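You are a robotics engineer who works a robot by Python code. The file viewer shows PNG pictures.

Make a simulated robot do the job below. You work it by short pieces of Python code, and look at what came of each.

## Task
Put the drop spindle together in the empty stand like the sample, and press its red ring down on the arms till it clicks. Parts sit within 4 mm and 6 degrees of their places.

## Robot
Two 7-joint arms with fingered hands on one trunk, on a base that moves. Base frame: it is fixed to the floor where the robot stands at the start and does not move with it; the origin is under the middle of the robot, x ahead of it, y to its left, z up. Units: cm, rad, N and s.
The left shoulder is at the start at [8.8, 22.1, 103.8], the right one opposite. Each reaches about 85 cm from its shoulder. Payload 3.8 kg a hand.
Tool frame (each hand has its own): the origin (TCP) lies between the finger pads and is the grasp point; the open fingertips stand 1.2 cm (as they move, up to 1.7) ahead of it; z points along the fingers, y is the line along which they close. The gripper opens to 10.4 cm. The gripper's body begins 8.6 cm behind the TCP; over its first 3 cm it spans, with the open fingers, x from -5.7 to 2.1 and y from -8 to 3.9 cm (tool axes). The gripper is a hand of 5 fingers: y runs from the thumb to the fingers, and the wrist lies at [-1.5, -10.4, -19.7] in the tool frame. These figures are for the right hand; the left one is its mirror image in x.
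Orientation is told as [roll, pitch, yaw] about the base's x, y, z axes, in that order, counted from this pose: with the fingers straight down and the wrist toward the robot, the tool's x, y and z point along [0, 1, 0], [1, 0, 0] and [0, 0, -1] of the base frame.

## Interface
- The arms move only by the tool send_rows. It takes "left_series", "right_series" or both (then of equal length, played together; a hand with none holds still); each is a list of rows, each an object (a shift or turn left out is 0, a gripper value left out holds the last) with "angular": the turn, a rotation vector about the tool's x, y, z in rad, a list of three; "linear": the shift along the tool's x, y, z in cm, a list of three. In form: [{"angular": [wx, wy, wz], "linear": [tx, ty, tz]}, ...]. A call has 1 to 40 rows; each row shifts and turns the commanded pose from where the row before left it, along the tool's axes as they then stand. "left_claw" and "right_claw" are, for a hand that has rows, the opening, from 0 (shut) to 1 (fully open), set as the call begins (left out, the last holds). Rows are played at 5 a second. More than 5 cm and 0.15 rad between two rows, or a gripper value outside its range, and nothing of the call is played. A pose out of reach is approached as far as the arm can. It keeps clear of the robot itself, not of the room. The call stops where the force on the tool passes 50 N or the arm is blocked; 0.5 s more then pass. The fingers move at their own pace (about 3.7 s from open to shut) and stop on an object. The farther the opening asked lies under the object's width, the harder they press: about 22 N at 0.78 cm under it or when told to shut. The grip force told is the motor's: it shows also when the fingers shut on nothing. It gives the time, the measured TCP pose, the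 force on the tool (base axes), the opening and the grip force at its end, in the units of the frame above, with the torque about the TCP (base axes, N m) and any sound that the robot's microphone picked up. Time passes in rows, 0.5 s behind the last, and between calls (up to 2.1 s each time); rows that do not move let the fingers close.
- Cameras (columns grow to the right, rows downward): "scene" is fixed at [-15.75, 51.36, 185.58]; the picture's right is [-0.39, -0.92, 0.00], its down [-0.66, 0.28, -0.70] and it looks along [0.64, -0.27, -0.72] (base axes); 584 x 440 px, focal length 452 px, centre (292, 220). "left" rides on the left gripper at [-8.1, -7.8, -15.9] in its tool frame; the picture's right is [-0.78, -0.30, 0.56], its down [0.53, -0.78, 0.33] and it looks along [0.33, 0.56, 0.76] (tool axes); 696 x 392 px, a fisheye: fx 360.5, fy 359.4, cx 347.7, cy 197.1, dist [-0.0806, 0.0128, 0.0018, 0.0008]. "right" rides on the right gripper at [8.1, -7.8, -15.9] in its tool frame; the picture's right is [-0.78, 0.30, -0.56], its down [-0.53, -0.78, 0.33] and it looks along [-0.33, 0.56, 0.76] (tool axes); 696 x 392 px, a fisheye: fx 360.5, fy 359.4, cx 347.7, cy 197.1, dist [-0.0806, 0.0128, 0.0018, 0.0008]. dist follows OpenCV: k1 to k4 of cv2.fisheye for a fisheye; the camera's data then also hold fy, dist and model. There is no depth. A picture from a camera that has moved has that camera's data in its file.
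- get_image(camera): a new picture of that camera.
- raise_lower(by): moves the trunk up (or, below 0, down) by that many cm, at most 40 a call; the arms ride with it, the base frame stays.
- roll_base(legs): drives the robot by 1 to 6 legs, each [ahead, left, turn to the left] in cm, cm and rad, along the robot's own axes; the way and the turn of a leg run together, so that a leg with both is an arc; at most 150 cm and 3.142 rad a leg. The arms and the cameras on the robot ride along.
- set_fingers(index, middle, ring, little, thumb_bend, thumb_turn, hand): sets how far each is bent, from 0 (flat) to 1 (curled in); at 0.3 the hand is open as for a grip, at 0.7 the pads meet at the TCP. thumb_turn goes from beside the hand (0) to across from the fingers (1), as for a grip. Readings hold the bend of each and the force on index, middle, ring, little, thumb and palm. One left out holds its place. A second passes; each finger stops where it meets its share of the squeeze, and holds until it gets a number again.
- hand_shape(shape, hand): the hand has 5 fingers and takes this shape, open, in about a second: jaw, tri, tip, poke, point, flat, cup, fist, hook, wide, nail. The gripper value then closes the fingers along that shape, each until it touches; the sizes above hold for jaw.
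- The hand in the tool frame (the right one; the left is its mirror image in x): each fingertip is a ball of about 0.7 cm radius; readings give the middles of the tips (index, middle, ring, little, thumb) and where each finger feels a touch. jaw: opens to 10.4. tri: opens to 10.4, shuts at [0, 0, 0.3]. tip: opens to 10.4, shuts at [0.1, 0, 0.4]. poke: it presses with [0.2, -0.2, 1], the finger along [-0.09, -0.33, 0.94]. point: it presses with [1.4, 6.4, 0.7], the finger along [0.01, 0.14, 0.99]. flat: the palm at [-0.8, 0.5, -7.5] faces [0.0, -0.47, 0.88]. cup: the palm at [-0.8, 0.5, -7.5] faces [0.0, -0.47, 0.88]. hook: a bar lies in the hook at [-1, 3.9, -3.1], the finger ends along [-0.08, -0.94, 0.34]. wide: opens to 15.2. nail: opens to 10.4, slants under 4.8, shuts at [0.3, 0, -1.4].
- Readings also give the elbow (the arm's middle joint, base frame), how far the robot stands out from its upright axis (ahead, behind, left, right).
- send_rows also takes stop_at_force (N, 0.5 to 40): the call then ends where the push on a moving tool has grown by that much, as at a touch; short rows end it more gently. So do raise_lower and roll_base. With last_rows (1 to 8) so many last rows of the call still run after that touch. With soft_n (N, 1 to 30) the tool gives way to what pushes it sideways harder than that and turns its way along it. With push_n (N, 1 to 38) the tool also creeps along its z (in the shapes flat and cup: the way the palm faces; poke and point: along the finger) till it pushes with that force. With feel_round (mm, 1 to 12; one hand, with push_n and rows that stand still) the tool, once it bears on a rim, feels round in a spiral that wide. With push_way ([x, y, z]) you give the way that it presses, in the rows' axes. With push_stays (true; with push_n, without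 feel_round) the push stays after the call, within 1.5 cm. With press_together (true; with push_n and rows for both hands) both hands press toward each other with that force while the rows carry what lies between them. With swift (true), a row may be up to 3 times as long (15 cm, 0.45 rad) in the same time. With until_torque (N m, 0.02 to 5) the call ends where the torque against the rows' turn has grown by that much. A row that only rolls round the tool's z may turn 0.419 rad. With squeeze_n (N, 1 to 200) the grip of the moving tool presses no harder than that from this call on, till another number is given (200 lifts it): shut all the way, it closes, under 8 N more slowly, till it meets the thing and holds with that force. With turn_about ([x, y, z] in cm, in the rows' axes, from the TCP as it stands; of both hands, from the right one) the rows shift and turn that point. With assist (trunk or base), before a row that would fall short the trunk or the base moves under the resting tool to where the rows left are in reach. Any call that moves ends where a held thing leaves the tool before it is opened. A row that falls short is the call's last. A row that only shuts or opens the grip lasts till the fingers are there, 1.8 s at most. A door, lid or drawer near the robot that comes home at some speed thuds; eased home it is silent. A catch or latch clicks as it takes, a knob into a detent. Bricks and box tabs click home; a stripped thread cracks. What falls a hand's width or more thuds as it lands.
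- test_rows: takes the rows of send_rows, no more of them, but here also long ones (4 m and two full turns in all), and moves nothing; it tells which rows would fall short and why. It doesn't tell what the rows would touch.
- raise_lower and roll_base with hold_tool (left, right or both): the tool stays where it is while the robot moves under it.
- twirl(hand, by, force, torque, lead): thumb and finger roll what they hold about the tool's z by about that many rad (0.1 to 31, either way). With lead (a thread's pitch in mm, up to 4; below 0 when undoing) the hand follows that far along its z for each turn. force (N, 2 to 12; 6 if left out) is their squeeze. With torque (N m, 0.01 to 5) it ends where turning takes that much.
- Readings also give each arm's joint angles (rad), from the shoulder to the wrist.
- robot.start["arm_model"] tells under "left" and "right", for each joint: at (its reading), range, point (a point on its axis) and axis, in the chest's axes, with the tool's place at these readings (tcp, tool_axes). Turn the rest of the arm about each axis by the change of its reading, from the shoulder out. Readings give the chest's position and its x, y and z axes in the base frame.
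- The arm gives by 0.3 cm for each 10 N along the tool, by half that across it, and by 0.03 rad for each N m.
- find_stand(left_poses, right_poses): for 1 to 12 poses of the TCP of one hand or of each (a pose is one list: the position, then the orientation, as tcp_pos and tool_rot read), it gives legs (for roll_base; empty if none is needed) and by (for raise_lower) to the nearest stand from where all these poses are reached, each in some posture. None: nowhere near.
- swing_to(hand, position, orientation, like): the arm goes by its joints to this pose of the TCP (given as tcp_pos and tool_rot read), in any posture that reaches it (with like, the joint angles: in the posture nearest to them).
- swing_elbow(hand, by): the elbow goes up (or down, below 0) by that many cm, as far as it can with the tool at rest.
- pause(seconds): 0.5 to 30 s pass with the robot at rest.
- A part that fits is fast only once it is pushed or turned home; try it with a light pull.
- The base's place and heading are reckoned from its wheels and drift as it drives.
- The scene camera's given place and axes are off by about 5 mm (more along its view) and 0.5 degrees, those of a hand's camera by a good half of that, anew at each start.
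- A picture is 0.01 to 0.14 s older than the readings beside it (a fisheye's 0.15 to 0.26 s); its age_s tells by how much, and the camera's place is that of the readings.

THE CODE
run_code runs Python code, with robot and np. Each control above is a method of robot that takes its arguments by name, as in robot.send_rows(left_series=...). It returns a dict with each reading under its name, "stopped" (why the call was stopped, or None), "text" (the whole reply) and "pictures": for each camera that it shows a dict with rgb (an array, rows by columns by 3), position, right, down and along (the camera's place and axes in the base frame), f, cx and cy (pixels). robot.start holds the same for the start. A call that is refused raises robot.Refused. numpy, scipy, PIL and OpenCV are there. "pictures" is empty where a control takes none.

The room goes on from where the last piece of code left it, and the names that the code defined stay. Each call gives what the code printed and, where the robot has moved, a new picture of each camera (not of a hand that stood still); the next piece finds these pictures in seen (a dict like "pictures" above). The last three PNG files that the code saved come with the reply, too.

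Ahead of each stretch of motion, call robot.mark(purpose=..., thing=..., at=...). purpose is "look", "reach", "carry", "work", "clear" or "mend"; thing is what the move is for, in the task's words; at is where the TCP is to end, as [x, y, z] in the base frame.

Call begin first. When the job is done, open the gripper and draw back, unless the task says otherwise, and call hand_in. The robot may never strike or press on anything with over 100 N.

Request:
begin()

```text
The code runs in /workdir/runs/start0.
time_s: 0.0
left_tcp_pos: [47.59, 1.59, 116.06]
left_tool_rot: [0.001, 0.001, -0.002]
left_contact_force: [-0.7, 0.7, 0.3]
left_ft_torque: [-0.02, 0.03, 0.01]
left_grip_width: 10.39
left_finger_force: 0.1
left_shape: jaw
left_bend: [0.3, 0.3, 0.3, 0.3, 0.3, 0.97]
left_finger forces: [0.0, 0.0, 0.0, 0.0, 0.1, 0.0]
left_fingertips: [[-0.51, 5.79, 0.32], [1.07, 5.9, 0.38], [2.72, 5.96, 0.01], [4.29, 5.62, -1.87], [0.08, -5.85, 0.25]]
left_joint angles: [2.269, 0.353, -1.056, 1.637, 1.368, -2.011, 1.183]
left_elbow: [34.16, 29.67, 116.96]
right_tcp_pos: [41.99, -36.21, 110.85]
right_tool_rot: [0.0, 0.0, -0.001]
right_contact_force: [-0.5, 0.4, 0.6]
right_ft_torque: [0.0, 0.01, -0.01]
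right_grip_width: 10.36
right_finger_force: 0.1
right_shape: jaw
right_bend: [0.3, 0.3, 0.3, 0.3, 0.3, 0.97]
right_finger forces: [0.0, 0.0, 0.0, 0.1, 0.0, 0.0]
right_fingertips: [[0.59, 5.81, 0.25], [-1.11, 5.92, 0.42], [-2.79, 5.89, -0.04], [-4.31, 5.68, -1.83], [0.07, -5.87, 0.23]]
right_joint angles: [0.857, 1.904, 0.129, 2.007, 1.897, -1.484, 0.456]
right_elbow: [5.81, -49.83, 113.53]
trunk travel left (down, up): [-13.0, 32.6]
robot x, y, heading: [-0.01, 0.23, -0.006]
stands out: [55.2, 31.6, 37.2, 57.1]
chest position: [5.02, 0.01, 104.86]
chest axes: [[0.9616, 0.0, -0.2746], [0.0, 1.0, 0.0001], [0.2746, -0.0001, 0.9616]]
at 0 s; pictures: scene, right, left
```

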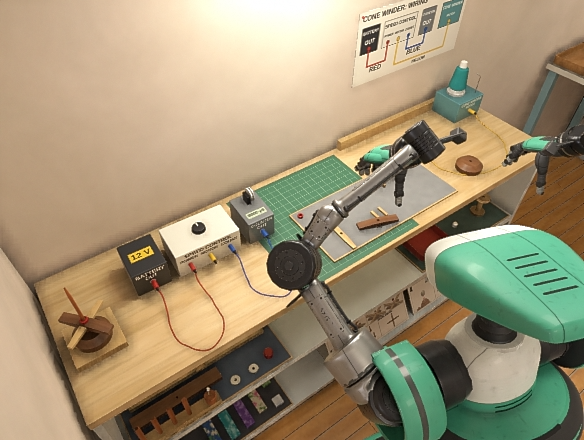

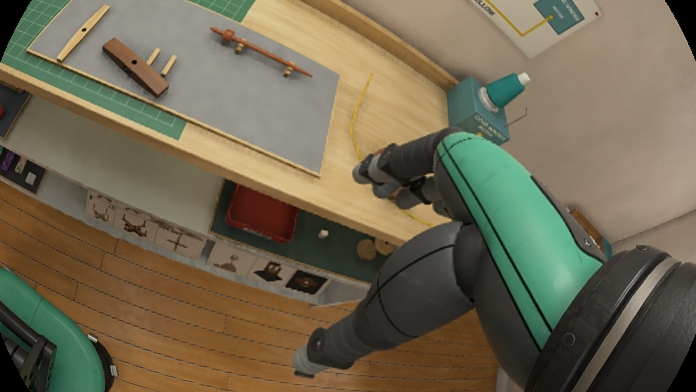

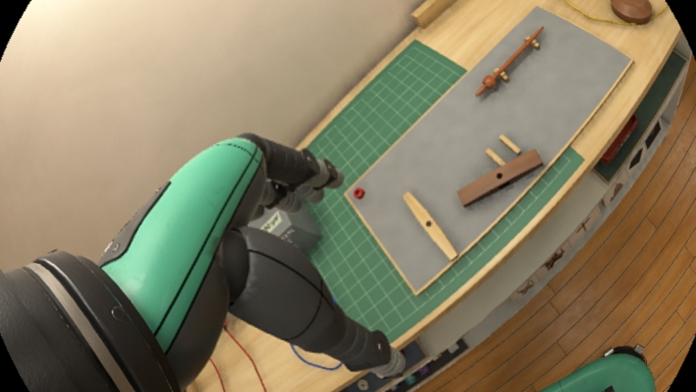

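```python
import os, cv2, json
from PIL import Image
S=robot.start
print(S.keys())
for k,v in S['pictures'].items():
    print(k,{a:(b if a!='rgb' else b.shape) for a,b in v.items()})
print(json.dumps(S['arm_model'],default=str))
def crop(img,x0,y0,x1,y1,s,name):
    im=Image.fromarray(img[y0:y1,x0:x1]).resize(((x1-x0)*s,(y1-y0)*s),Image.BICUBIC); im.save(name)
P=S['pictures']
crop(P['scene']['rgb'],40,275,150,385,8,'a.png')
crop(P['left']['rgb'],340,100,580,300,5,'b.png')
crop(P['right']['rgb'],20,0,340,130,4,'c.png')
print(os.listdir('.'))
```

```text
dict_keys(['stopped', 'text', 'time_s', 'left_tcp_pos', 'left_tool_rot', 'left_contact_force', 'left_ft_torque', 'left_grip_width', 'left_finger_force', 'left_shape', 'left_bend', 'left_finger forces', 'left_fingertips', 'left_joint angles', 'left_elbow', 'right_tcp_pos', 'right_tool_rot', 'right_contact_force', 'right_ft_torque', 'right_grip_width', 'right_finger_force', 'right_shape', 'right_bend', 'right_finger forces', 'right_fingertips', 'right_joint angles', 'right_elbow', 'trunk travel left (down, up)', 'robot x, y, heading', 'stands out', 'chest position', 'chest axes', 'pictures', 'arm_model'])
scene {'position': array([-15.75,  51.36, 185.58]), 'right': array([-0.3868, -0.9222,  0.    ]), 'down': array([-0.662 ,  0.2777, -0.6962]), 'along': array([ 0.642 , -0.2693, -0.7179]), 'f': 452.5, 'cx': 292.0, 'cy': 220.0, 'age_s': 0.111, 'rgb': (440, 584, 3)}
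right {'position': array([ 34.06, -28.22, 126.85]), 'right': array([ 0.2959, -0.7759,  0.5572]), 'down': array([-0.7779, -0.5341, -0.3308]), 'along': array([ 0.5543, -0.3356, -0.7616]), 'f': 360.5, 'cx': 347.7, 'cy': 197.1, 'fy': 359.4, 'dist': array([-0.0806,  0.0128,  0.0018,  0.0008]), 'model': 'fisheye', 'age_s': 0.233, 'rgb': (392, 696, 3)}
left {'position': array([ 39.7 ,  -6.41, 131.99]), 'right': array([-0.2962, -0.7772, -0.5553]), 'down': array([-0.7772,  0.534 , -0.3328]), 'along': array([ 0.5552,  0.333 , -0.7621]), 'f': 360.5, 'cx': 347.7, 'cy': 197.1, 'fy': 359.4, 'dist': array([-0.0806,  0.0128,  0.0018,  0.0008]), 'model': 'fisheye', 'age_s': 0.22, 'rgb': (392, 696, 3)}
{"left": {"at": [2.2691, 0.35273, -1.05662, 1.63694, 1.36851, -2.0101, 1.18368], "range": [[-1.15192, 2.96706], [-0.40143, 2.56563], [-2.56563, 2.56563], [0.03491, 2.51327], [-2.86234, 2.86234], [-2.00713, 2.00713], [-3.00197, 3.00197]], "point": [[3.97, 15.22, 0.02], [3.97, 22.12, 0.02], [10.26, 25.15, 5.3], [24.7, 29.79, 19.33], [25.4, 21.86, 26.77], [22.42, 3.16, 38.57], [26.81, 3.16, 35.26]], "axis": [[0.0, -1.0, 0.0001], [-0.6432, 0.0001, 0.7657], [-0.7186, -0.3455, -0.6035], [0.6901, -0.4616, -0.5574], [0.1334, 0.8381, -0.529], [-0.5581, -0.3775, -0.7389], [-0.798, 0.0, 0.6027]], "slides": [false, false, false, false, false, false, false], "tcp": [37.88, 1.66, 22.47], "tool_axes": [[0.0, 1.0, -0.0001], [0.9616, 0.0, 0.2745], [0.2745, -0.0001, -0.9616]]}, "right": {"at": [0.85713, 1.90468, 0.12985, 2.00713, 1.8977, -1.48336, 0.45588], "range": [[-1.15192, 2.96706], [-0.40143, 2.56563], [-2.56563, 2.56563], [0.03491, 2.51327], [-2.86234, 2.86234], [-2.00713, 2.00713], [-3.00197, 3.00197]], "point": [[3.96, -15.2, 0.02], [3.96, -22.1, 0.02], [1.79, -30.38, 1.9], [-1.63, -49.56, 8.74], [4.8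, -47.45, 17.29], [18.38, -37.69, 32.05], [22.77, -37.69, 28.73]], "axis": [[0.0, -1.0, 0.0001], [-0.6544, 0.0, -0.7561], [-0.2478, -0.9448, 0.2146], [-0.7931, 0.325, 0.5151], [0.609, 0.4378, 0.6614], [0.2647, -0.8983, 0.3508], [0.798, -0.0002, -0.6027]], "slides": [false, false, false, false, false, false, false], "tcp": [33.84, -36.19, 15.95], "tool_axes": [[0.0007, 1.0, 0.0005], [0.9616, -0.0008, 0.2746], [0.2746, 0.0003, -0.9616]]}}
['now.json', '.link', '.new', 'a.png', '.mark', 'c.png', '.shown', 'printed.txt', 'pics', 'b.png']
at 0 s; pictures: a.png, b.png, c.png
```

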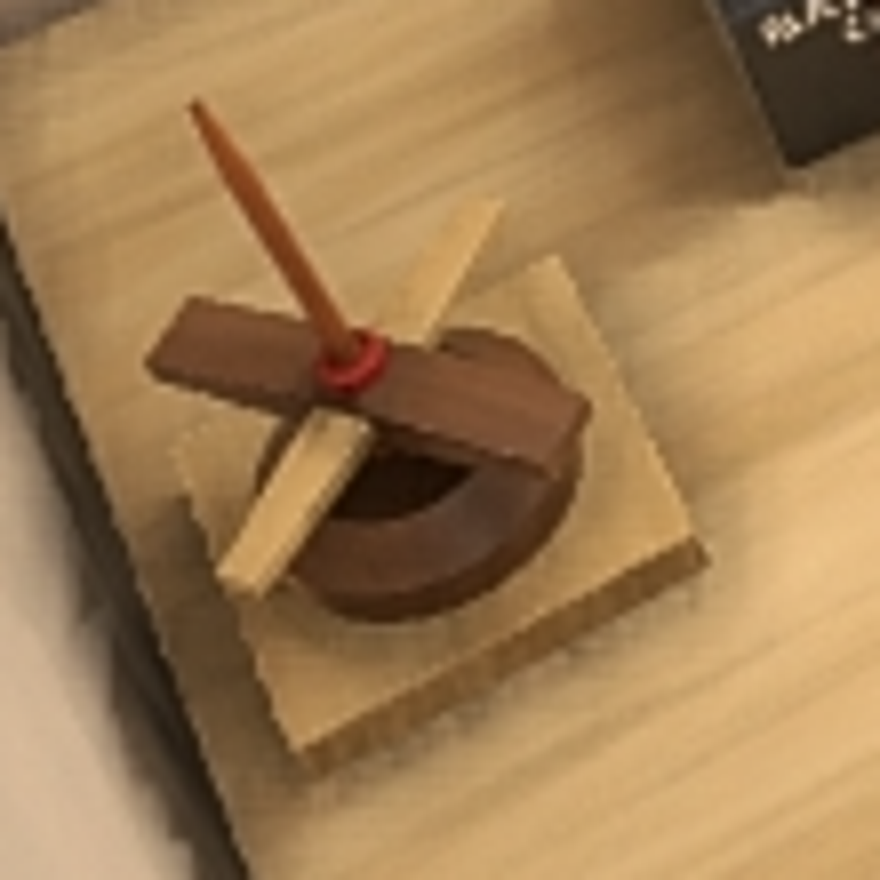

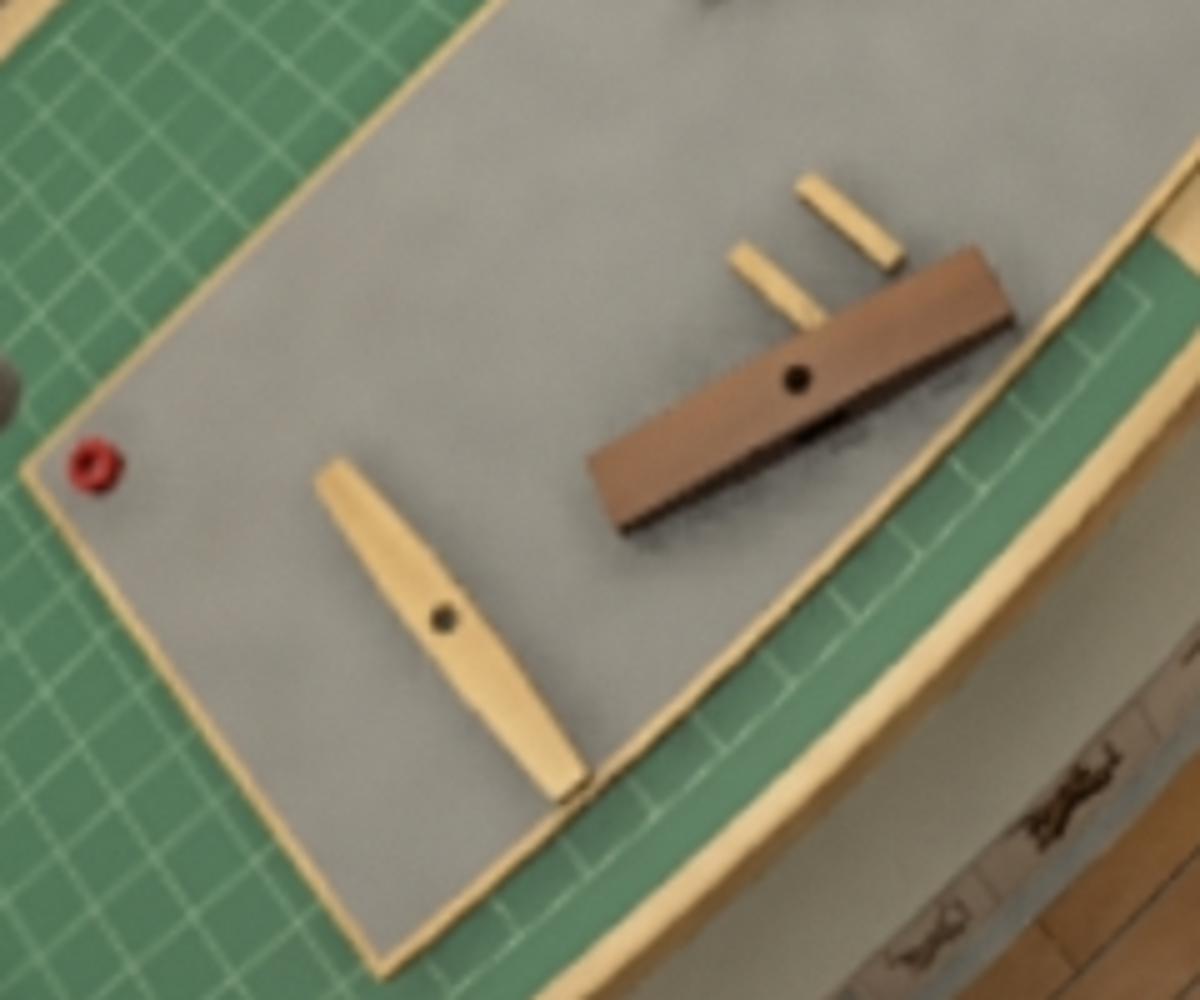

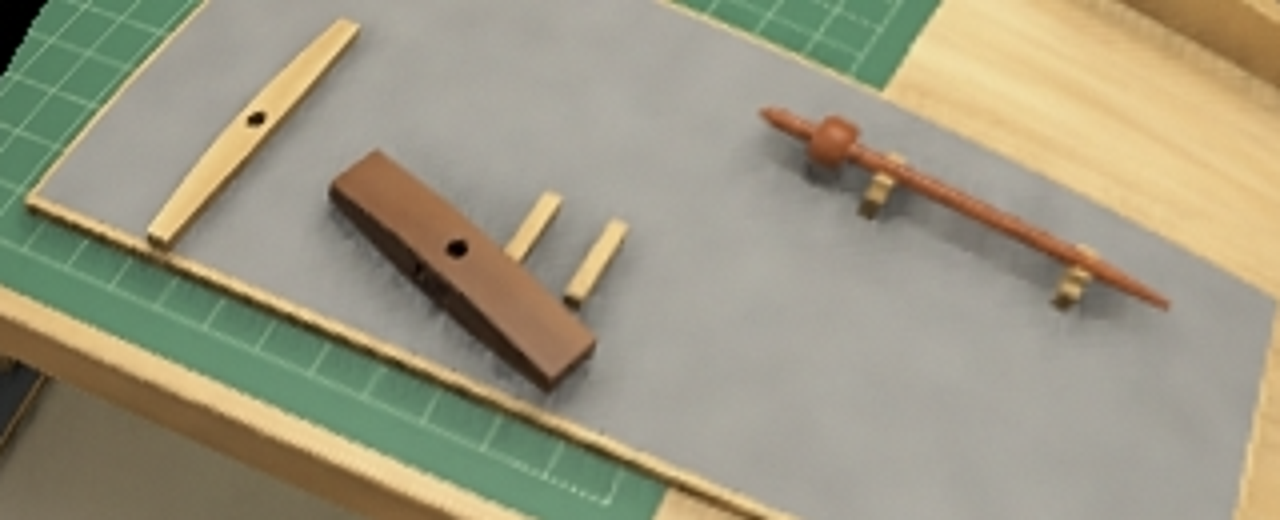

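```python
from scipy.spatial.transform import Rotation as Rot
np.set_printoptions(precision=2,suppress=True,linewidth=160)
def camR(c): return np.stack([c['right'],c['down'],c['along']],1)
def ray(c,u,v):
    if c.get('model')=='fisheye':
        K=np.array([[c['f'],0,c['cx']],[0,c['fy'],c['cy']],[0,0,1.]])
        p=cv2.fisheye.undistortPoints(np.array([[[u,v]]],float),K,np.array(c['dist'],float))[0,0]
    else: p=np.array([(u-c['cx'])/c['f'],(v-c['cy'])/c['f']])
    d=camR(c)@np.array([p[0],p[1],1.]); return np.array(c['position'],float),d/np.linalg.norm(d)
def proj(c,X):
    X=np.atleast_2d(np.array(X,float)); q=(X-c['position'])@camR(c)
    if c.get('model')=='fisheye':
        r=np.hypot(q[:,0],q[:,1]); th=np.arctan2(r,q[:,2]); k=c['dist']
        td=th*(1+k[0]*th**2+k[1]*th**4+k[2]*th**6+k[3]*th**8); s=td/np.maximum(r,1e-9)
        return np.stack([c['cx']+c['f']*q[:,0]*s,c['cy']+c['fy']*q[:,1]*s],1)
    return np.stack([c['cx']+c['f']*q[:,0]/q[:,2],c['cy']+c['f']*q[:,1]/q[:,2]],1)
def onz(c,u,v,z):
    o,d=ray(c,u,v); return o+d*(z-o[2])/d[2]
def tri(*obs):
    A=np.zeros((3,3));b=np.zeros(3);rs=[]
    for c,u,v in obs:
        o,d=ray(c,u,v);M=np.eye(3)-np.outer(d,d);A+=M;b+=M@o;rs.append((o,M))
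    X=np.linalg.solve(A,b);return X,[round(float(np.linalg.norm(M@(X-o))),2) for o,M in rs]
L0,R0,C0=P['left'],P['right'],P['scene']
fl=lambda x,y:(340+(x+.5)/5-.5,100+(y+.5)/5-.5)
fr=lambda x,y:(20+(x+.5)/4-.5,(y+.5)/4-.5)
for n,a,b in [('light hole',(443,618),(256,119)),('dark hole',(797,379),(457,248)),('dark c1',(587,460),(378,150)),('dark c2',(622,528),(330,187)),('dark c3',(975,245),(596,343)),('dark c4',(1014,313),(552,378)),('mat corner',(383,975),(28,203)),('stick1 far',(738,250),(553,196)),('stick2 far',(806,181),(619,224)),('stick2 near',(897,260),(574,296)),('light far',(329,468),(348,23)),('light near',(573,788),(158,236))]:
    print(n,*tri((L0,*fl(*a)),(R0,*fr(*b))))
crop(P['scene']['rgb'],280,130,520,270,5,'a.png')
crop(P['left']['rgb'],450,0,690,130,5,'b.png')
crop(P['right']['rgb'],70,170,340,310,5,'c.png')
```

```text
light hole [60.88  3.15 87.11] [0.07, 0.07]
dark hole [60.71 -8.88 87.96] [0.09, 0.09]
dark c1 [62.48 -2.66 87.5 ] [0.14, 0.14]
dark c2 [60.03 -2.56 87.59] [0.06, 0.06]
dark c3 [ 61.29 -15.42  87.23] [0.06, 0.06]
dark c4 [ 58.92 -15.15  87.46] [0.14, 0.14]
mat corner [52.82  9.23 86.1 ] [0.07, 0.07]
stick1 far [65.59 -9.61 87.02] [0.1, 0.1]
stick2 far [ 66.22 -12.52  87.01] [0.11, 0.11]
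stick2 near [ 62.52 -13.35  86.91] [0.13, 0.13]
light far [66.93  4.19 87.31] [0.06, 0.06]
light near [54.61  1.97 87.  ] [0.11, 0.11]
at 0 s; pictures: a.png, b.png, c.png
```

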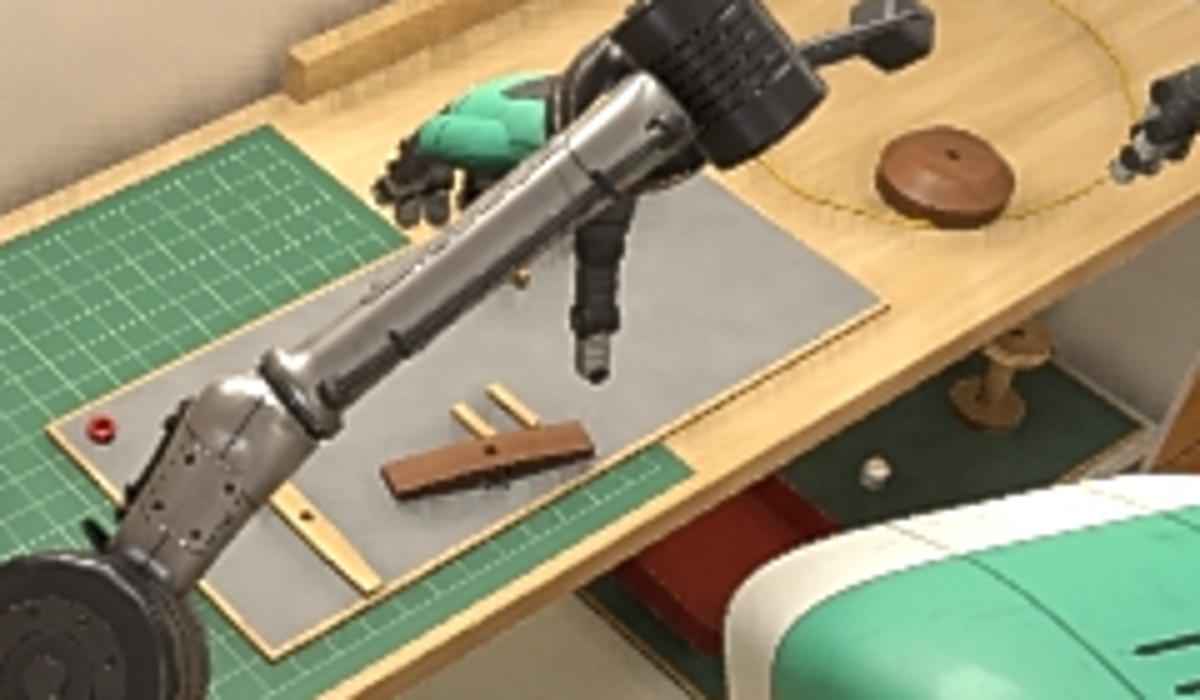

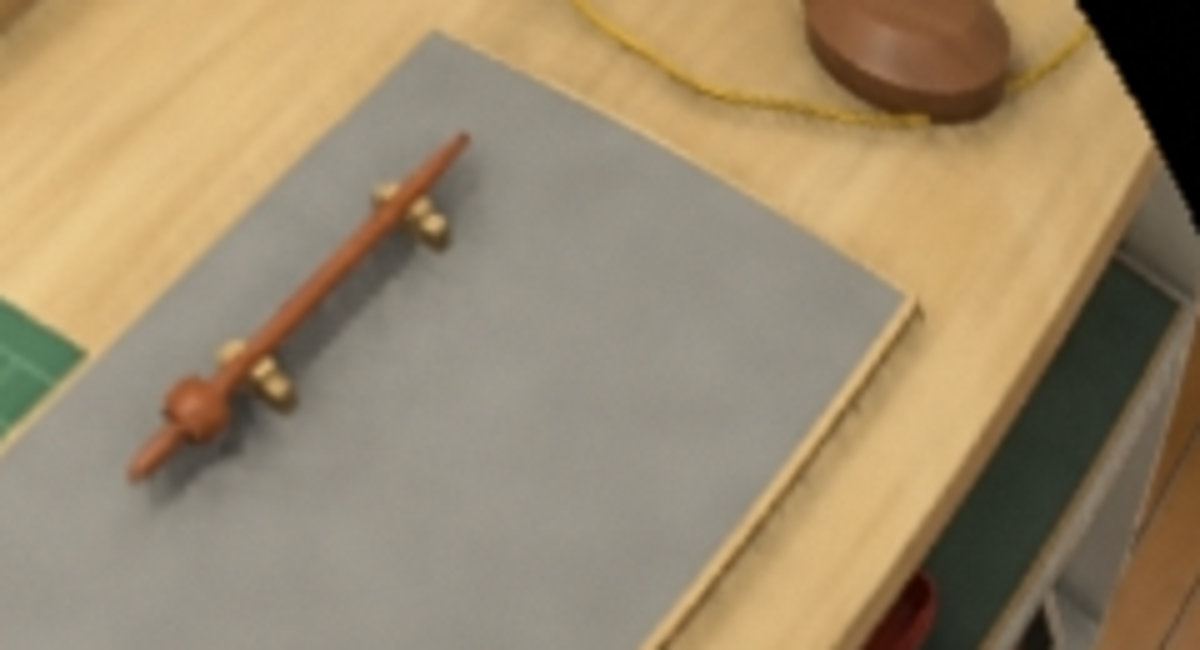

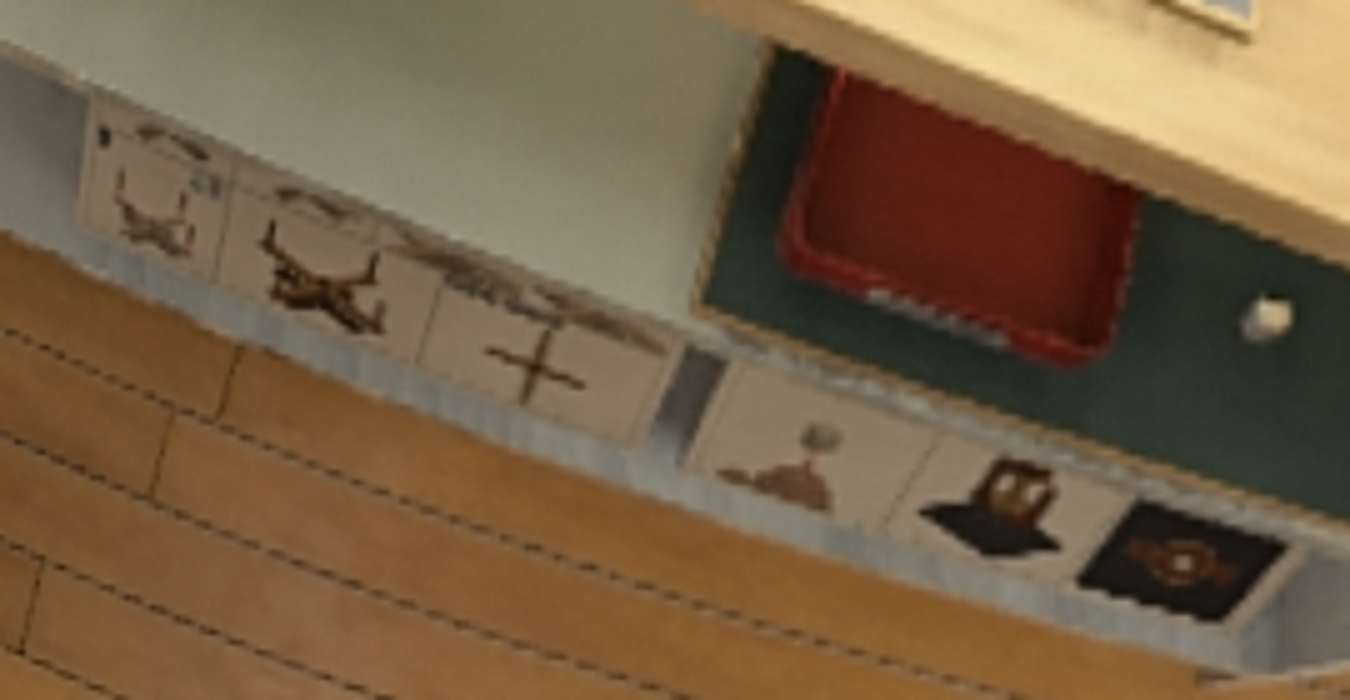

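```python
fl2=lambda x,y:(450+(x+.5)/5-.5,(y+.5)/5-.5)
fs=lambda x,y:(280+(x+.5)/5-.5,130+(y+.5)/5-.5)
for n,a,b in [('shaft foot',(131,480),(762,113)),('bead',(198,409),(833,143)),('tip',(467,134),(1170,305))]:
    print(n,*tri((L0,*fl2(*a)),(R0,*fr(*b))))
print('ring',*tri((L0,*fl(95,465)),(C0,*fs(101,430))))
print('dark hole',*tri((L0,*fl(797,379)),(R0,*fr(457,248)),(C0,*fs(490,450))))
print('light hole',*tri((L0,*fl(443,618)),(R0,*fr(256,119)),(C0,*fs(306,516))))
print('mat corner right',*tri((L0,*fl2(916,298)),(R0,320,175),(C0,*fs(887,303))))
print('mat corner far-left',*tri((L0,*fl(22,470)),(C0,*fs(46,429))))
for z in (85,86,87,88,89): print(z,'stand hole',onz(C0,*fs(953,154),z))
fa=lambda x,y:(40+(x+.5)/8-.5,275+(y+.5)/8-.5)
print('sample base',[onz(C0,*fa(*p),85.3) for p in [(310,778),(708,562)]])
def ortho(c,z,x0,x1,y0,y1,s):
    # image: up=+x, left=+y
    xs=x1-(np.arange(int((x1-x0)*s))+.5)/s; ys=y1-(np.arange(int((y1-y0)*s))+.5)/s
    X,Y=np.meshgrid(xs,ys,indexing='ij'); p=proj(c,np.stack([X.ravel(),Y.ravel(),np.full(X.size,z)],1)).astype(np.float32)
    im=cv2.remap(c['rgb'],p[:,0].reshape(X.shape),p[:,1].reshape(X.shape),cv2.INTER_CUBIC)
    return im
def grid(im,x0,x1,y0,y1,s,st):
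    im=im.copy();ov=im.copy()
    for x in np.arange(np.ceil(x0/st)*st,x1,st):
        r=int((x1-x)*s);cv2.line(ov,(0,r),(im.shape[1],r),(0,255,255),1)
    for y in np.arange(np.ceil(y0/st)*st,y1,st):
        r=int((y1-y)*s);cv2.line(ov,(r,0),(r,im.shape[0]),(0,255,255),1)
    im=cv2.addWeighted(im,.7,ov,.3,0)
    for x in np.arange(np.ceil(x0/st)*st,x1,st): cv2.putText(im,'%g'%x,(2,int((x1-x)*s)-2),0,.45,(0,0,255),1)
    for y in np.arange(np.ceil(y0/st)*st,y1,st): cv2.putText(im,'%g'%y,(int((y1-y)*s)+2,12),0,.45,(0,0,255),1)
    return im
def top(c,z,x0,x1,y0,y1,s,st,name): Image.fromarray(grid(ortho(c,z,x0,x1,y0,y1,s),x0,x1,y0,y1,s,st)).save(name)
top(L0,86.3,45,95,-55,20,16,5,'a.png')
top(C0,86.3,40,100,-80,80,8,10,'b.png')
top(R0,86.3,45,95,-55,20,16,5,'c.png')
```

```text
shaft foot [ 74.31 -13.3   87.66] [0.13, 0.13]
bead [ 74.94 -16.56  87.86] [0.09, 0.09]
tip [ 78.38 -31.77  87.81] [0.13, 0.13]
ring [72.68 11.43 86.87] [0.49, 0.49]
dark hole [60.88 -8.84 88.2 ] [0.34, 0.22, 0.54]
light hole [61.14  3.25 87.19] [0.35, 0.21, 0.55]
mat corner right [ 64.03 -40.59  86.46] [0.32, 0.18, 0.44]
mat corner far-left [74.74 14.24 86.14] [0.48, 0.48]
85 stand hole [ 76.91 -56.1   85.  ]
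86 stand hole [ 75.98 -55.03  86.  ]
87 stand hole [ 75.06 -53.97  87.  ]
88 stand hole [ 74.14 -52.9   88.  ]
89 stand hole [ 73.22 -51.83  89.  ]
sample base [array([47.76, 78.7 , 85.3 ]), array([50.32, 66.94, 85.3 ])]
at 0 s; pictures: a.png, b.png, c.png
```

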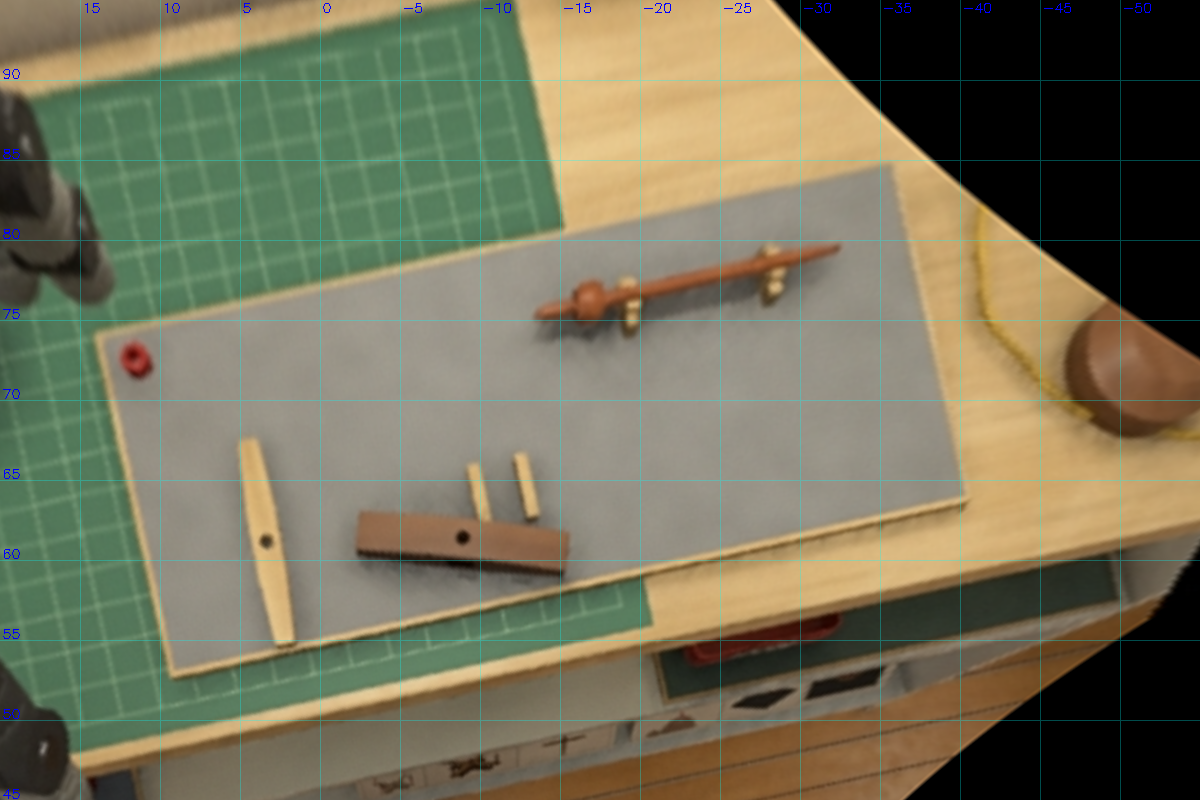

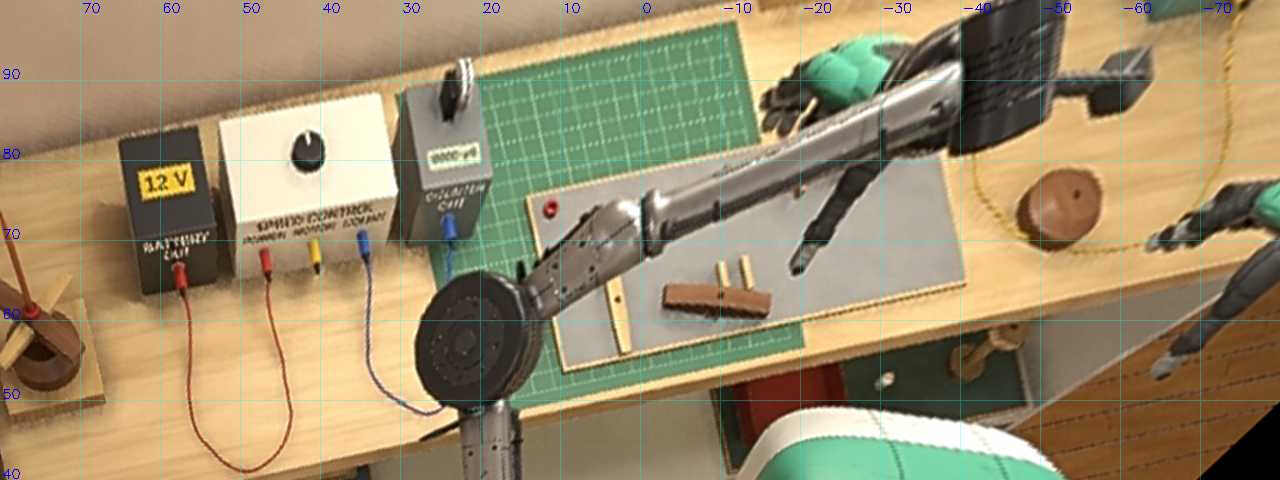

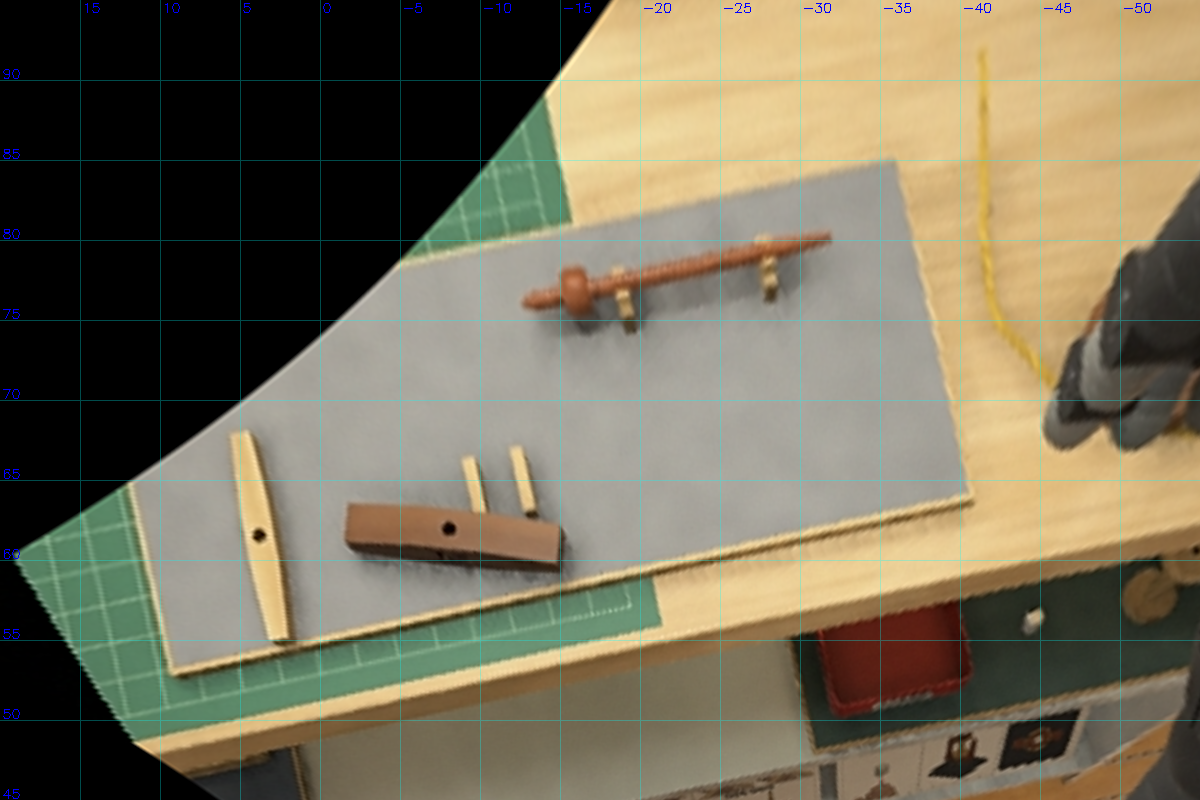

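```python
BA=np.radians(12.4); U=np.array([np.cos(BA),np.sin(BA),0]); V=np.array([-np.sin(BA),np.cos(BA),0]); Z=np.array([0,0,1.])
uv=lambda p:np.array([p@U,p@V,p[2]])
for z in (5,15,25): print('base edge',z,onz(R0,112,372,z),onz(R0,60,310,z),onz(L0,625,347,z))
print('card corner',*tri((R0,70+640/5,170+445/5),(C0,409,322)))
print('tray',*tri((R0,70+790/5,170+260/5),(L0,603,163)))
# sample
for z in (92,93,94,95):
    print(z,'ring',onz(C0,*fa(352,355),z),'dark',[onz(C0,*fa(*p),z-1) for p in [(192,296),(146,362),(590,398),(550,468)]],'light',[onz(C0,*fa(*p),z-1.3) for p in [(484,200),(236,578)]])
top(C0,93,40,68,58,86,30,5,'a.png')
R_DOWN=np.array([[0,1,0],[1,0,0],[0,0,-1.]]).T
def rpy2R(r): return Rot.from_euler('xyz',r).as_matrix()@R_DOWN
def R2rpy(R): return Rot.from_matrix(R@R_DOWN.T).as_euler('xyz')
AM=S['arm_model']
def fk(h,q,full=False):
    m=AM[h];R=np.eye(3);t=np.zeros(3);pts=[];axs=[]
    for i in range(7):
        a=np.array(m['axis'][i]);a/=np.linalg.norm(a);p=np.array(m['point'][i])
        pts.append(R@p+t);axs.append(R@a)
        Ri=Rot.from_rotvec(a*(q[i]-m['at'][i])).as_matrix()
        t=R@(p-Ri@p)+t;R=R@Ri
    out=(R@np.array(m['tcp'])+t,R@np.array(m['tool_axes']).T)
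    return out+(np.array(pts),np.array(axs)) if full else out
cp=np.array(S['chest position']);cR=np.array(S['chest axes']).T
for h in('left','right'):
    p,R,pts,ax=fk(h,S[h+'_joint angles'],True);print(cp+cR@p,R2rpy(cR@R));print(pts@cR.T+cp)
help(robot.find_stand);help(robot.test_rows);help(robot.send_rows)
```

```text
base edge 5 [ 13.08 -26.89   5.  ] [21.36 -2.04  5.  ] [ 17.12 -25.21   5.  ]
base edge 15 [ 14.8 -27.   15. ] [22.41 -4.19 15.  ] [ 18.9  -23.73  15.  ]
base edge 25 [ 16.52 -27.11  25.  ] [23.45 -6.34 25.  ] [ 20.68 -22.25  25.  ]
card corner [ 63.1  -37.41  10.87] [0.42, 0.42]
tray [ 65.58 -36.51  48.42] [0.05, 0.05]
92 ring [56.89 74.61 92.  ] dark [array([61.71, 79.16, 91.  ]), array([59.8 , 80.58, 91.  ]), array([53.39, 68.47, 91.  ]), array([51.44, 69.86, 91.  ])] light [array([62.12, 70.63, 90.7 ]), array([51.49, 78.68, 90.7 ])]
93 ring [56.12 74.37 93.  ] dark [array([60.89, 78.87, 92.  ]), array([59.01, 80.27, 92.  ]), array([52.66, 68.29, 92.  ]), array([50.73, 69.66, 92.  ])] light [array([61.3 , 70.43, 91.7 ]), array([50.78, 78.39, 91.7 ])]
94 ring [55.34 74.12 94.  ] dark [array([60.07, 78.58, 93.  ]), array([58.21, 79.96, 93.  ]), array([51.93, 68.11, 93.  ]), array([50.02, 69.47, 93.  ])] light [array([60.48, 70.23, 92.7 ]), array([50.07, 78.1 , 92.7 ])]
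95 ring [54.56 73.87 95.  ] dark [array([59.25, 78.28, 94.  ]), array([57.41, 79.65, 94.  ]), array([51.2 , 67.93, 94.  ]), array([49.31, 69.27, 94.  ])] light [array([59.66, 70.02, 93.7 ]), array([49.36, 77.81, 93.7 ])]
[ 47.62   1.7  116.08] [ 0. -0.  0.]
[[  8.84  15.23 103.79]
 [  8.84  22.13 103.79]
 [ 16.34  25.16 107.14]
 [ 34.08  29.81 116.67]
 [ 36.79  21.88 123.63]
 [ 37.17   3.19 135.81]
 [ 40.48   3.19 131.42]]
[ 41.95 -36.21 110.86] [ 0.  0. -0.]
[[  8.83 -15.19 103.79]
 [  8.83 -22.09 103.79]
 [  7.27 -30.37 106.19]
 [  5.87 -49.56 113.69]
 [ 14.4  -47.45 120.14]
 [ 31.52 -37.7  130.6 ]
 [ 34.83 -37.7  126.2 ]]
Help on function call in module __main__:

call(**given)

Help on function call in module __main__:

call(**given)

Help on function call in module __main__:

call(**given)
at 0 s; pictures: a.png
```

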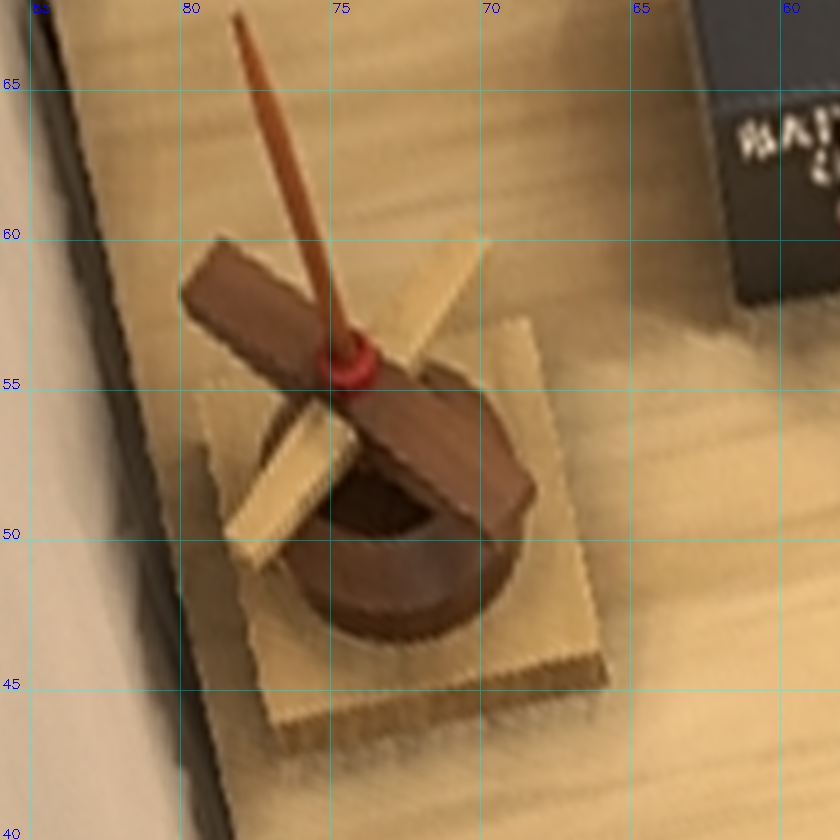

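```python
from scipy.optimize import least_squares
def rod(a,t):
    K=np.array([[0,-a[2],a[1]],[a[2],0,-a[0]],[-a[1],a[0],0]]);return np.eye(3)+np.sin(t)*K+(1-np.cos(t))*K@K
MM={h:dict(ax=[np.array(a)/np.linalg.norm(a) for a in AM[h]['axis']],pt=np.array(AM[h]['point']),at=np.array(AM[h]['at']),rg=np.array(AM[h]['range']),tcp=np.array(AM[h]['tcp']),TR=Rot.from_matrix(np.array(AM[h]['tool_axes']).T).as_matrix()) for h in AM}
def fk(h,q):
    m=MM[h];R=np.eye(3);t=np.zeros(3);pts=[];axs=[]
    for i in range(7):
        a=m['ax'][i];p=m['pt'][i];pts.append(R@p+t);axs.append(R@a);Ri=rod(a,q[i]-m['at'][i]);t=R@(p-Ri@p)+t;R=R@Ri
    return R@m['tcp']+t,R@m['TR'],np.array(pts),np.array(axs)
def ik(h,p,R,q0,it=60,null=0.15):
    rg=MM[h]['rg'];q=np.clip(np.array(q0,float),rg[:,0],rg[:,1]);mid=rg.mean(1);hw=(rg[:,1]-rg[:,0])/2
    for k in range(it):
        pp,RR,pts,axs=fk(h,q);e=np.r_[(p-pp)/25,Rot.from_matrix(R@RR.T).as_rotvec()]
        J=np.r_[np.cross(axs,pp-pts).T/25,axs.T];s=(q-mid)/hw
        W=np.ones(7)
        for _ in range(2):
            Jw=J*W;Ji=(Jw.T@np.linalg.inv(Jw@Jw.T+1e-3*np.eye(6)))*W[:,None]
            dq=Ji@e+(np.eye(7)-Ji@J)@(-(null if k<it-6 else 0)*s**5*3*W)
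            W=np.where(((q+dq>rg[:,1])|(q+dq<rg[:,0]))&(abs(s)>.98),0.02,1.)
        n=np.abs(dq).max();q=np.clip(q+dq*min(1,.35/max(n,1e-9)),rg[:,0],rg[:,1])
    return q,np.linalg.norm(e),np.minimum(q-rg[:,0],rg[:,1]-q).min(),pts
d2r=np.radians
def Rz(a): return rod(Z,d2r(a))
def tool(yaw,tilt=0,pitch=0): # world yaw deg; tilt about tool y; pitch about tool x
    return Rz(yaw)@R_DOWN@rod([0,1,0],d2r(tilt))@rod([1,0,0],d2r(pitch))
def side(h,phi):
    x=-Z if h=='left' else Z;z=Rz(phi)@[1,0,0];return np.stack([x,np.cross(z,x),z],1)
print('left tilt -30: up in tool',tool(0,-30).T@Z)
poses={'Llight':('left',[65.3,-10.2,87],tool(-92,-30)),'Rdark':('right',[56,-26.3,87.3],tool(-17.5)),
'Lins':('left',[62,-20,95],tool(-50,-30)),'Rins':('right',[61,-27,95],tool(40)),
'Lshaft':('left',[69.5,-38.5,88],tool(0)),'Lstand':('left',[60.6,-66.6,96],side('left',-70)),
'Rcross':('right',[60.6,-71.4,92],tool(0)),'RcrossHi':('right',[60.6,-71.4,108],tool(0)),
'Lring':('left',[73.4,-4.5,87],tool(-10,-30)),'LringHi':('left',[60.6,-66.6,107],tool(-45,-30)),'LringLo':('left',[60.6,-66.6,92],tool(-45,-30))}
Q0={'left':[1.2,.6,-.6,1.5,.8,-.8,.5],'right':[1.2,.6,-.6,1.5,.8,-.8,.5]}
def evalst(u,v,hd,dz,names):
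    Rb=Rz(hd);c=np.array([u,v,dz])+Rb@cp;Rc=Rb@cR;o=[]
    for n in names:
        h,p,R=poses[n];q,e,m,pts=ik(h,Rc.T@(np.array(p)-c),Rc.T@R,S[h+'_joint angles'])
        o.append('%s %s'%(n,'X' if e>.01 else '%.2f/%.1f'%(m,q[3])))
    return o
for st in [(14,-35,0,10),(14,-30,-10,10),(14,-20,0,10),(14,-42,0,10),(14,-35,-10,10),(14,-35,-10,0),(14,-35,-10,20)]:
    print(st,*evalst(*st,poses))
```

```text
left tilt -30: up in tool [-0.5   0.   -0.87]
(14, -35, 0, 10) Llight 0.24/1.1 Rdark X Lins 0.65/1.9 Rins X Lshaft 0.56/1.8 Lstand 0.11/1.6 Rcross 0.24/2.3 RcrossHi 0.35/2.2 Lring 0.96/1.6 LringHi 0.22/1.2 LringLo 0.24/1.2
(14, -30, -10, 10) Llight 0.34/1.3 Rdark X Lins 0.48/2.0 Rins X Lshaft 0.50/1.8 Lstand 0.13/1.5 Rcross 0.45/2.1 RcrossHi 0.55/2.0 Lring 0.74/1.8 LringHi 0.31/1.2 LringLo 0.33/1.2
(14, -20, 0, 10) Llight 0.39/1.2 Rdark 0.00/2.4 Lins 0.64/1.9 Rins 0.25/2.3 Lshaft 0.25/1.3 Lstand X Rcross 0.62/1.9 RcrossHi 0.72/1.8 Lring 0.74/1.8 LringHi X LringLo X
(14, -42, 0, 10) Llight 0.15/0.9 Rdark X Lins 0.65/1.8 Rins X Lshaft 0.59/1.9 Lstand 0.21/1.8 Rcross 0.14/2.4 RcrossHi 0.25/2.3 Lring 0.94/1.4 LringHi 0.45/1.4 LringLo 0.48/1.5
(14, -35, -10, 10) Llight 0.29/1.3 Rdark X Lins 0.52/2.0 Rins X Lshaft 0.51/1.9 Lstand 0.20/1.7 Rcross 0.35/2.2 RcrossHi 0.46/2.1 Lring 0.68/1.7 LringHi 0.48/1.4 LringLo 0.50/1.4
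(14, -35, -10, 0) Llight 0.18/1.3 Rdark X Lins 0.54/2.0 Rins X Lshaft 0.48/2.0 Lstand 0.22/1.9 Rcross 0.39/2.1 RcrossHi 0.55/1.9 Lring 0.79/1.7 LringHi 0.41/1.2 LringLo 0.50/1.4
(14, -35, -10, 20) Llight 0.35/1.1 Rdark X Lins 0.59/1.9 Rins X Lshaft 0.56/1.8 Lstand X Rcross 0.43/2.1 RcrossHi 0.36/2.2 Lring 0.99/1.5 LringHi 0.51/1.5 LringLo 0.47/1.3
at 0 s; pictures: none, as the robot has not moved
```

```python
import time,itertools
t=time.time();res=[]
def evalst2(u,v,hd,dz,names):
    Rb=Rz(hd);c=np.array([u,v,dz])+Rb@cp;Rc=Rb@cR;o={}
    for n in names:
        h,p,R=poses[n];q,e,m,pts=ik(h,Rc.T@(np.array(p)-c),Rc.T@R,S[h+'_joint angles'],it=30)
        o[n]=(m if e<.01 else -e,q,pts@Rc.T+c)
        if e>.01: break
    return o
for st in itertools.product((0,4,8),(-24,-30,-36),(-10,0,10),(0,8,16)):
    o=evalst2(*st,poses);res.append((min(v[0] for v in o.values()),st,o))
res.sort(key=lambda r:-r[0])
for m,st,o in res[:10]: print(round(m,2),st,*['%s %.2f/%.1f'%(n,v[0],v[1][3]) for n,v in o.items()])
for n,v in res[0][2].items(): print(n,v[1],'elbow',v[2][3],'wrist',v[2][5])
print(time.time()-t)
```

```text
-0.01 (4, -24, -10, 16) Llight -0.01/0.2
-0.01 (8, -30, 0, 16) Llight -0.01/0.1
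-0.02 (4, -36, -10, 8) Llight -0.02/0.2
-0.05 (4, -30, -10, 16) Llight -0.05/0.1
-0.06 (8, -36, 0, 16) Llight -0.06/0.0
-0.07 (8, -24, 0, 0) Llight 0.14/0.7 Rdark -0.07/2.1
-0.07 (8, -24, 10, 0) Llight -0.07/0.0
-0.08 (4, -24, 0, 0) Llight -0.08/0.1
-0.08 (0, -24, -10, 0) Llight -0.08/0.0
-0.09 (8, -30, 10, 0) Llight -0.09/0.1
Llight [ 1.5   0.34 -1.01  0.25  1.74 -1.81 -1.37] elbow [ 44.97  -2.85 112.5 ] wrist [ 76.53  -0.15 103.48]
0.7569797039031982
at 0 s; pictures: none, as the robot has not moved
```

```python
rng=np.random.default_rng(0)
def ikbest(h,p,R,n=5):
    rg=MM[h]['rg'];best=None
    starts=[S[h+'_joint angles'],[1.2,.6,-.6,1.5,1.2,-1,.5],[1.5,1.2,0,1.5,1.5,-1,0]]+[rg[:,0]+(rg[:,1]-rg[:,0])*rng.uniform(.2,.8,7) for _ in range(n-3)]
    for q0 in starts:
        q,e,m,pts=ik(h,p,R,q0,it=45,null=.05);sc=m if e<.005 else -e
        if best is None or sc>best[0]: best=(sc,q,pts)
    return best
def evalst2(u,v,hd,dz,names,n=4):
    Rb=Rz(hd);c=np.array([u,v,dz])+Rb@cp;Rc=Rb@cR;o={}
    for k in names:
        h,p,R=poses[k];m,q,pts=ikbest(h,Rc.T@(np.array(p)-c),Rc.T@R,n);o[k]=(m,q,pts@Rc.T+c)
    return o
t=time.time();res=[]
for st in itertools.product((6,10,14),(-18,-24,-30,-36),(-15,0,15),(8,18)):
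    o=evalst2(*st,poses,3);res.append((min(v[0] for v in o.values()),st,o))
res.sort(key=lambda r:-r[0])
for m,st,o in res[:10]: print(round(m,2),st,*['%s %.2f/%.1f'%(n,v[0],v[1][3]) for n,v in o.items()])
for n,v in res[0][2].items(): print(n,v[1],'elbow',v[2][3],'wrist',v[2][5])
print(time.time()-t)
```

```text
0.22 (14, -30, -15, 8) Llight 0.33/1.4 Rdark 0.33/1.9 Lins 0.41/2.1 Rins 0.64/1.9 Lshaft 0.46/1.9 Lstand 0.22/1.6 Rcross 0.51/2.0 RcrossHi 0.53/1.9 Lring 0.67/1.8 LringHi 0.42/1.3 LringLo 0.47/1.3
0.21 (10, -30, -15, 8) Llight 0.26/1.2 Rdark 0.25/1.8 Lins 0.57/1.9 Rins 0.59/1.7 Lshaft 0.51/1.8 Lstand 0.21/1.6 Rcross 0.66/1.9 RcrossHi 0.52/1.7 Lring 0.80/1.7 LringHi 0.39/1.1 LringLo 0.43/1.2
0.18 (6, -30, -15, 8) Llight 0.18/0.9 Rdark 0.30/1.6 Lins 0.75/1.8 Rins 0.52/1.5 Lshaft 0.57/1.6 Lstand 0.19/1.5 Rcross 0.77/1.7 RcrossHi 0.54/1.6 Lring 1.01/1.5 LringHi 0.32/0.9 LringLo 0.37/1.0
0.17 (14, -36, 0, 8) Llight 0.19/1.1 Rdark 0.29/1.9 Lins 0.66/1.9 Rins 0.53/2.0 Lshaft 0.55/1.8 Lstand 0.17/1.6 Rcross 0.22/2.3 RcrossHi 0.37/2.1 Lring 0.96/1.6 LringHi 0.24/1.2 LringLo 0.28/1.3
0.17 (10, -36, -15, 18) Llight 0.28/0.9 Rdark 0.18/1.5 Lins 0.69/1.8 Rins 0.41/1.5 Lshaft 0.64/1.8 Lstand 0.17/1.6 Rcross 0.61/1.9 RcrossHi 0.57/1.9 Lring 1.07/1.4 LringHi 0.63/1.4 LringLo 0.62/1.3
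0.17 (14, -36, -15, 8) Llight 0.26/1.4 Rdark 0.17/1.7 Lins 0.47/2.0 Rins 0.46/1.7 Lshaft 0.45/2.1 Lstand 0.35/1.9 Rcross 0.40/2.1 RcrossHi 0.49/2.0 Lring 0.69/1.7 LringHi 0.62/1.5 LringLo 0.67/1.6
0.16 (10, -36, -15, 8) Llight 0.18/1.1 Rdark 0.16/1.6 Lins 0.63/1.9 Rins 0.42/1.6 Lshaft 0.53/1.9 Lstand 0.33/1.8 Rcross 0.56/2.0 RcrossHi 0.50/1.8 Lring 0.97/1.5 LringHi 0.59/1.4 LringLo 0.64/1.4
0.14 (14, -36, -15, 18) Llight 0.37/1.2 Rdark 0.19/1.6 Lins 0.53/2.0 Rins 0.46/1.7 Lshaft 0.55/2.0 Lstand 0.14/1.6 Rcross 0.46/2.1 RcrossHi 0.42/2.1 Lring 0.75/1.6 LringHi 0.66/1.6 LringLo 0.66/1.5
0.13 (6, -36, -15, 18) Llight 0.15/0.4 Rdark 0.13/1.3 Lins 0.76/1.7 Rins 0.35/1.4 Lshaft 0.71/1.7 Lstand 0.19/1.5 Rcross 0.77/1.7 RcrossHi 0.65/1.8 Lring 1.05/1.2 LringHi 0.59/1.3 LringLo 0.57/1.2
0.11 (10, -36, 0, 8) Llight 0.11/0.7 Rdark 0.28/1.8 Lins 0.68/1.7 Rins 0.66/1.8 Lshaft 0.60/1.6 Lstand 0.14/1.5 Rcross 0.36/2.2 RcrossHi 0.49/2.0 Lring 1.06/1.4 LringHi 0.17/1.0 LringLo 0.22/1.1
Llight [ 1.18  1.19 -0.94  1.45  2.14 -1.67 -0.95] elbow [ 46.04  11.45 105.05] wrist [ 76.82  -0.16 103.34]
Rdark [ 1.88 -0.04 -1.73  1.89  0.96 -1.68  1.99] elbow [ 45.95 -57.1  112.28] wrist [ 45.59 -24.59 107.02]
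Lins [ 1.14  1.57 -0.88  2.1   2.14 -0.96 -0.09] elbow [ 38.75  16.5  111.69] wrist [ 63.84  -4.83 111.34]
Rins [ 1.65  0.24 -1.31  1.87  1.07 -1.3   0.63] elbow [ 43.4  -65.04 106.83] wrist [ 53.97 -34.87 114.73]
Lshaft [ 1.76  0.59 -1.59  1.92  0.83 -1.55  1.61] elbow [ 56.74  -4.2  109.43] wrist [ 59.06 -37.   107.72]
Lstand [ 0.59 -0.18 -1.01  1.63 -1.03 -0.83  2.63] elbow [ 36.11 -21.    85.37] wrist [ 44.04 -51.64  94.5 ]
Rcross [ 0.92  1.16 -0.51  2.    1.11 -1.26  0.37] elbow [ 19.59 -81.48 102.98] wrist [ 50.16 -72.91 111.73]
RcrossHi [-0.16  2.03  0.7   1.87  1.82 -1.03  0.36] elbow [ 18.24 -80.2  124.15] wrist [ 50.16 -72.91 127.73]
Lring [ 1.36  1.72 -1.37  1.84  2.07 -0.56  0.07] elbow [ 34.97  17.64 112.94] wrist [ 65.05   8.3  103.34]
LringHi [ 1.85  0.02 -1.22  1.28  1.36 -1.11  0.9 ] elbow [ 55.98 -20.54 112.81] wrist [ 61.11 -51.32 123.33]
LringLo [ 1.56  0.07 -1.32  1.35  1.14 -0.93  0.9 ] elbow [ 55.39 -19.16 104.19] wrist [ 61.11 -51.32 108.33]
24.85987877845764
at 0 s; pictures: none, as the robot has not moved
```

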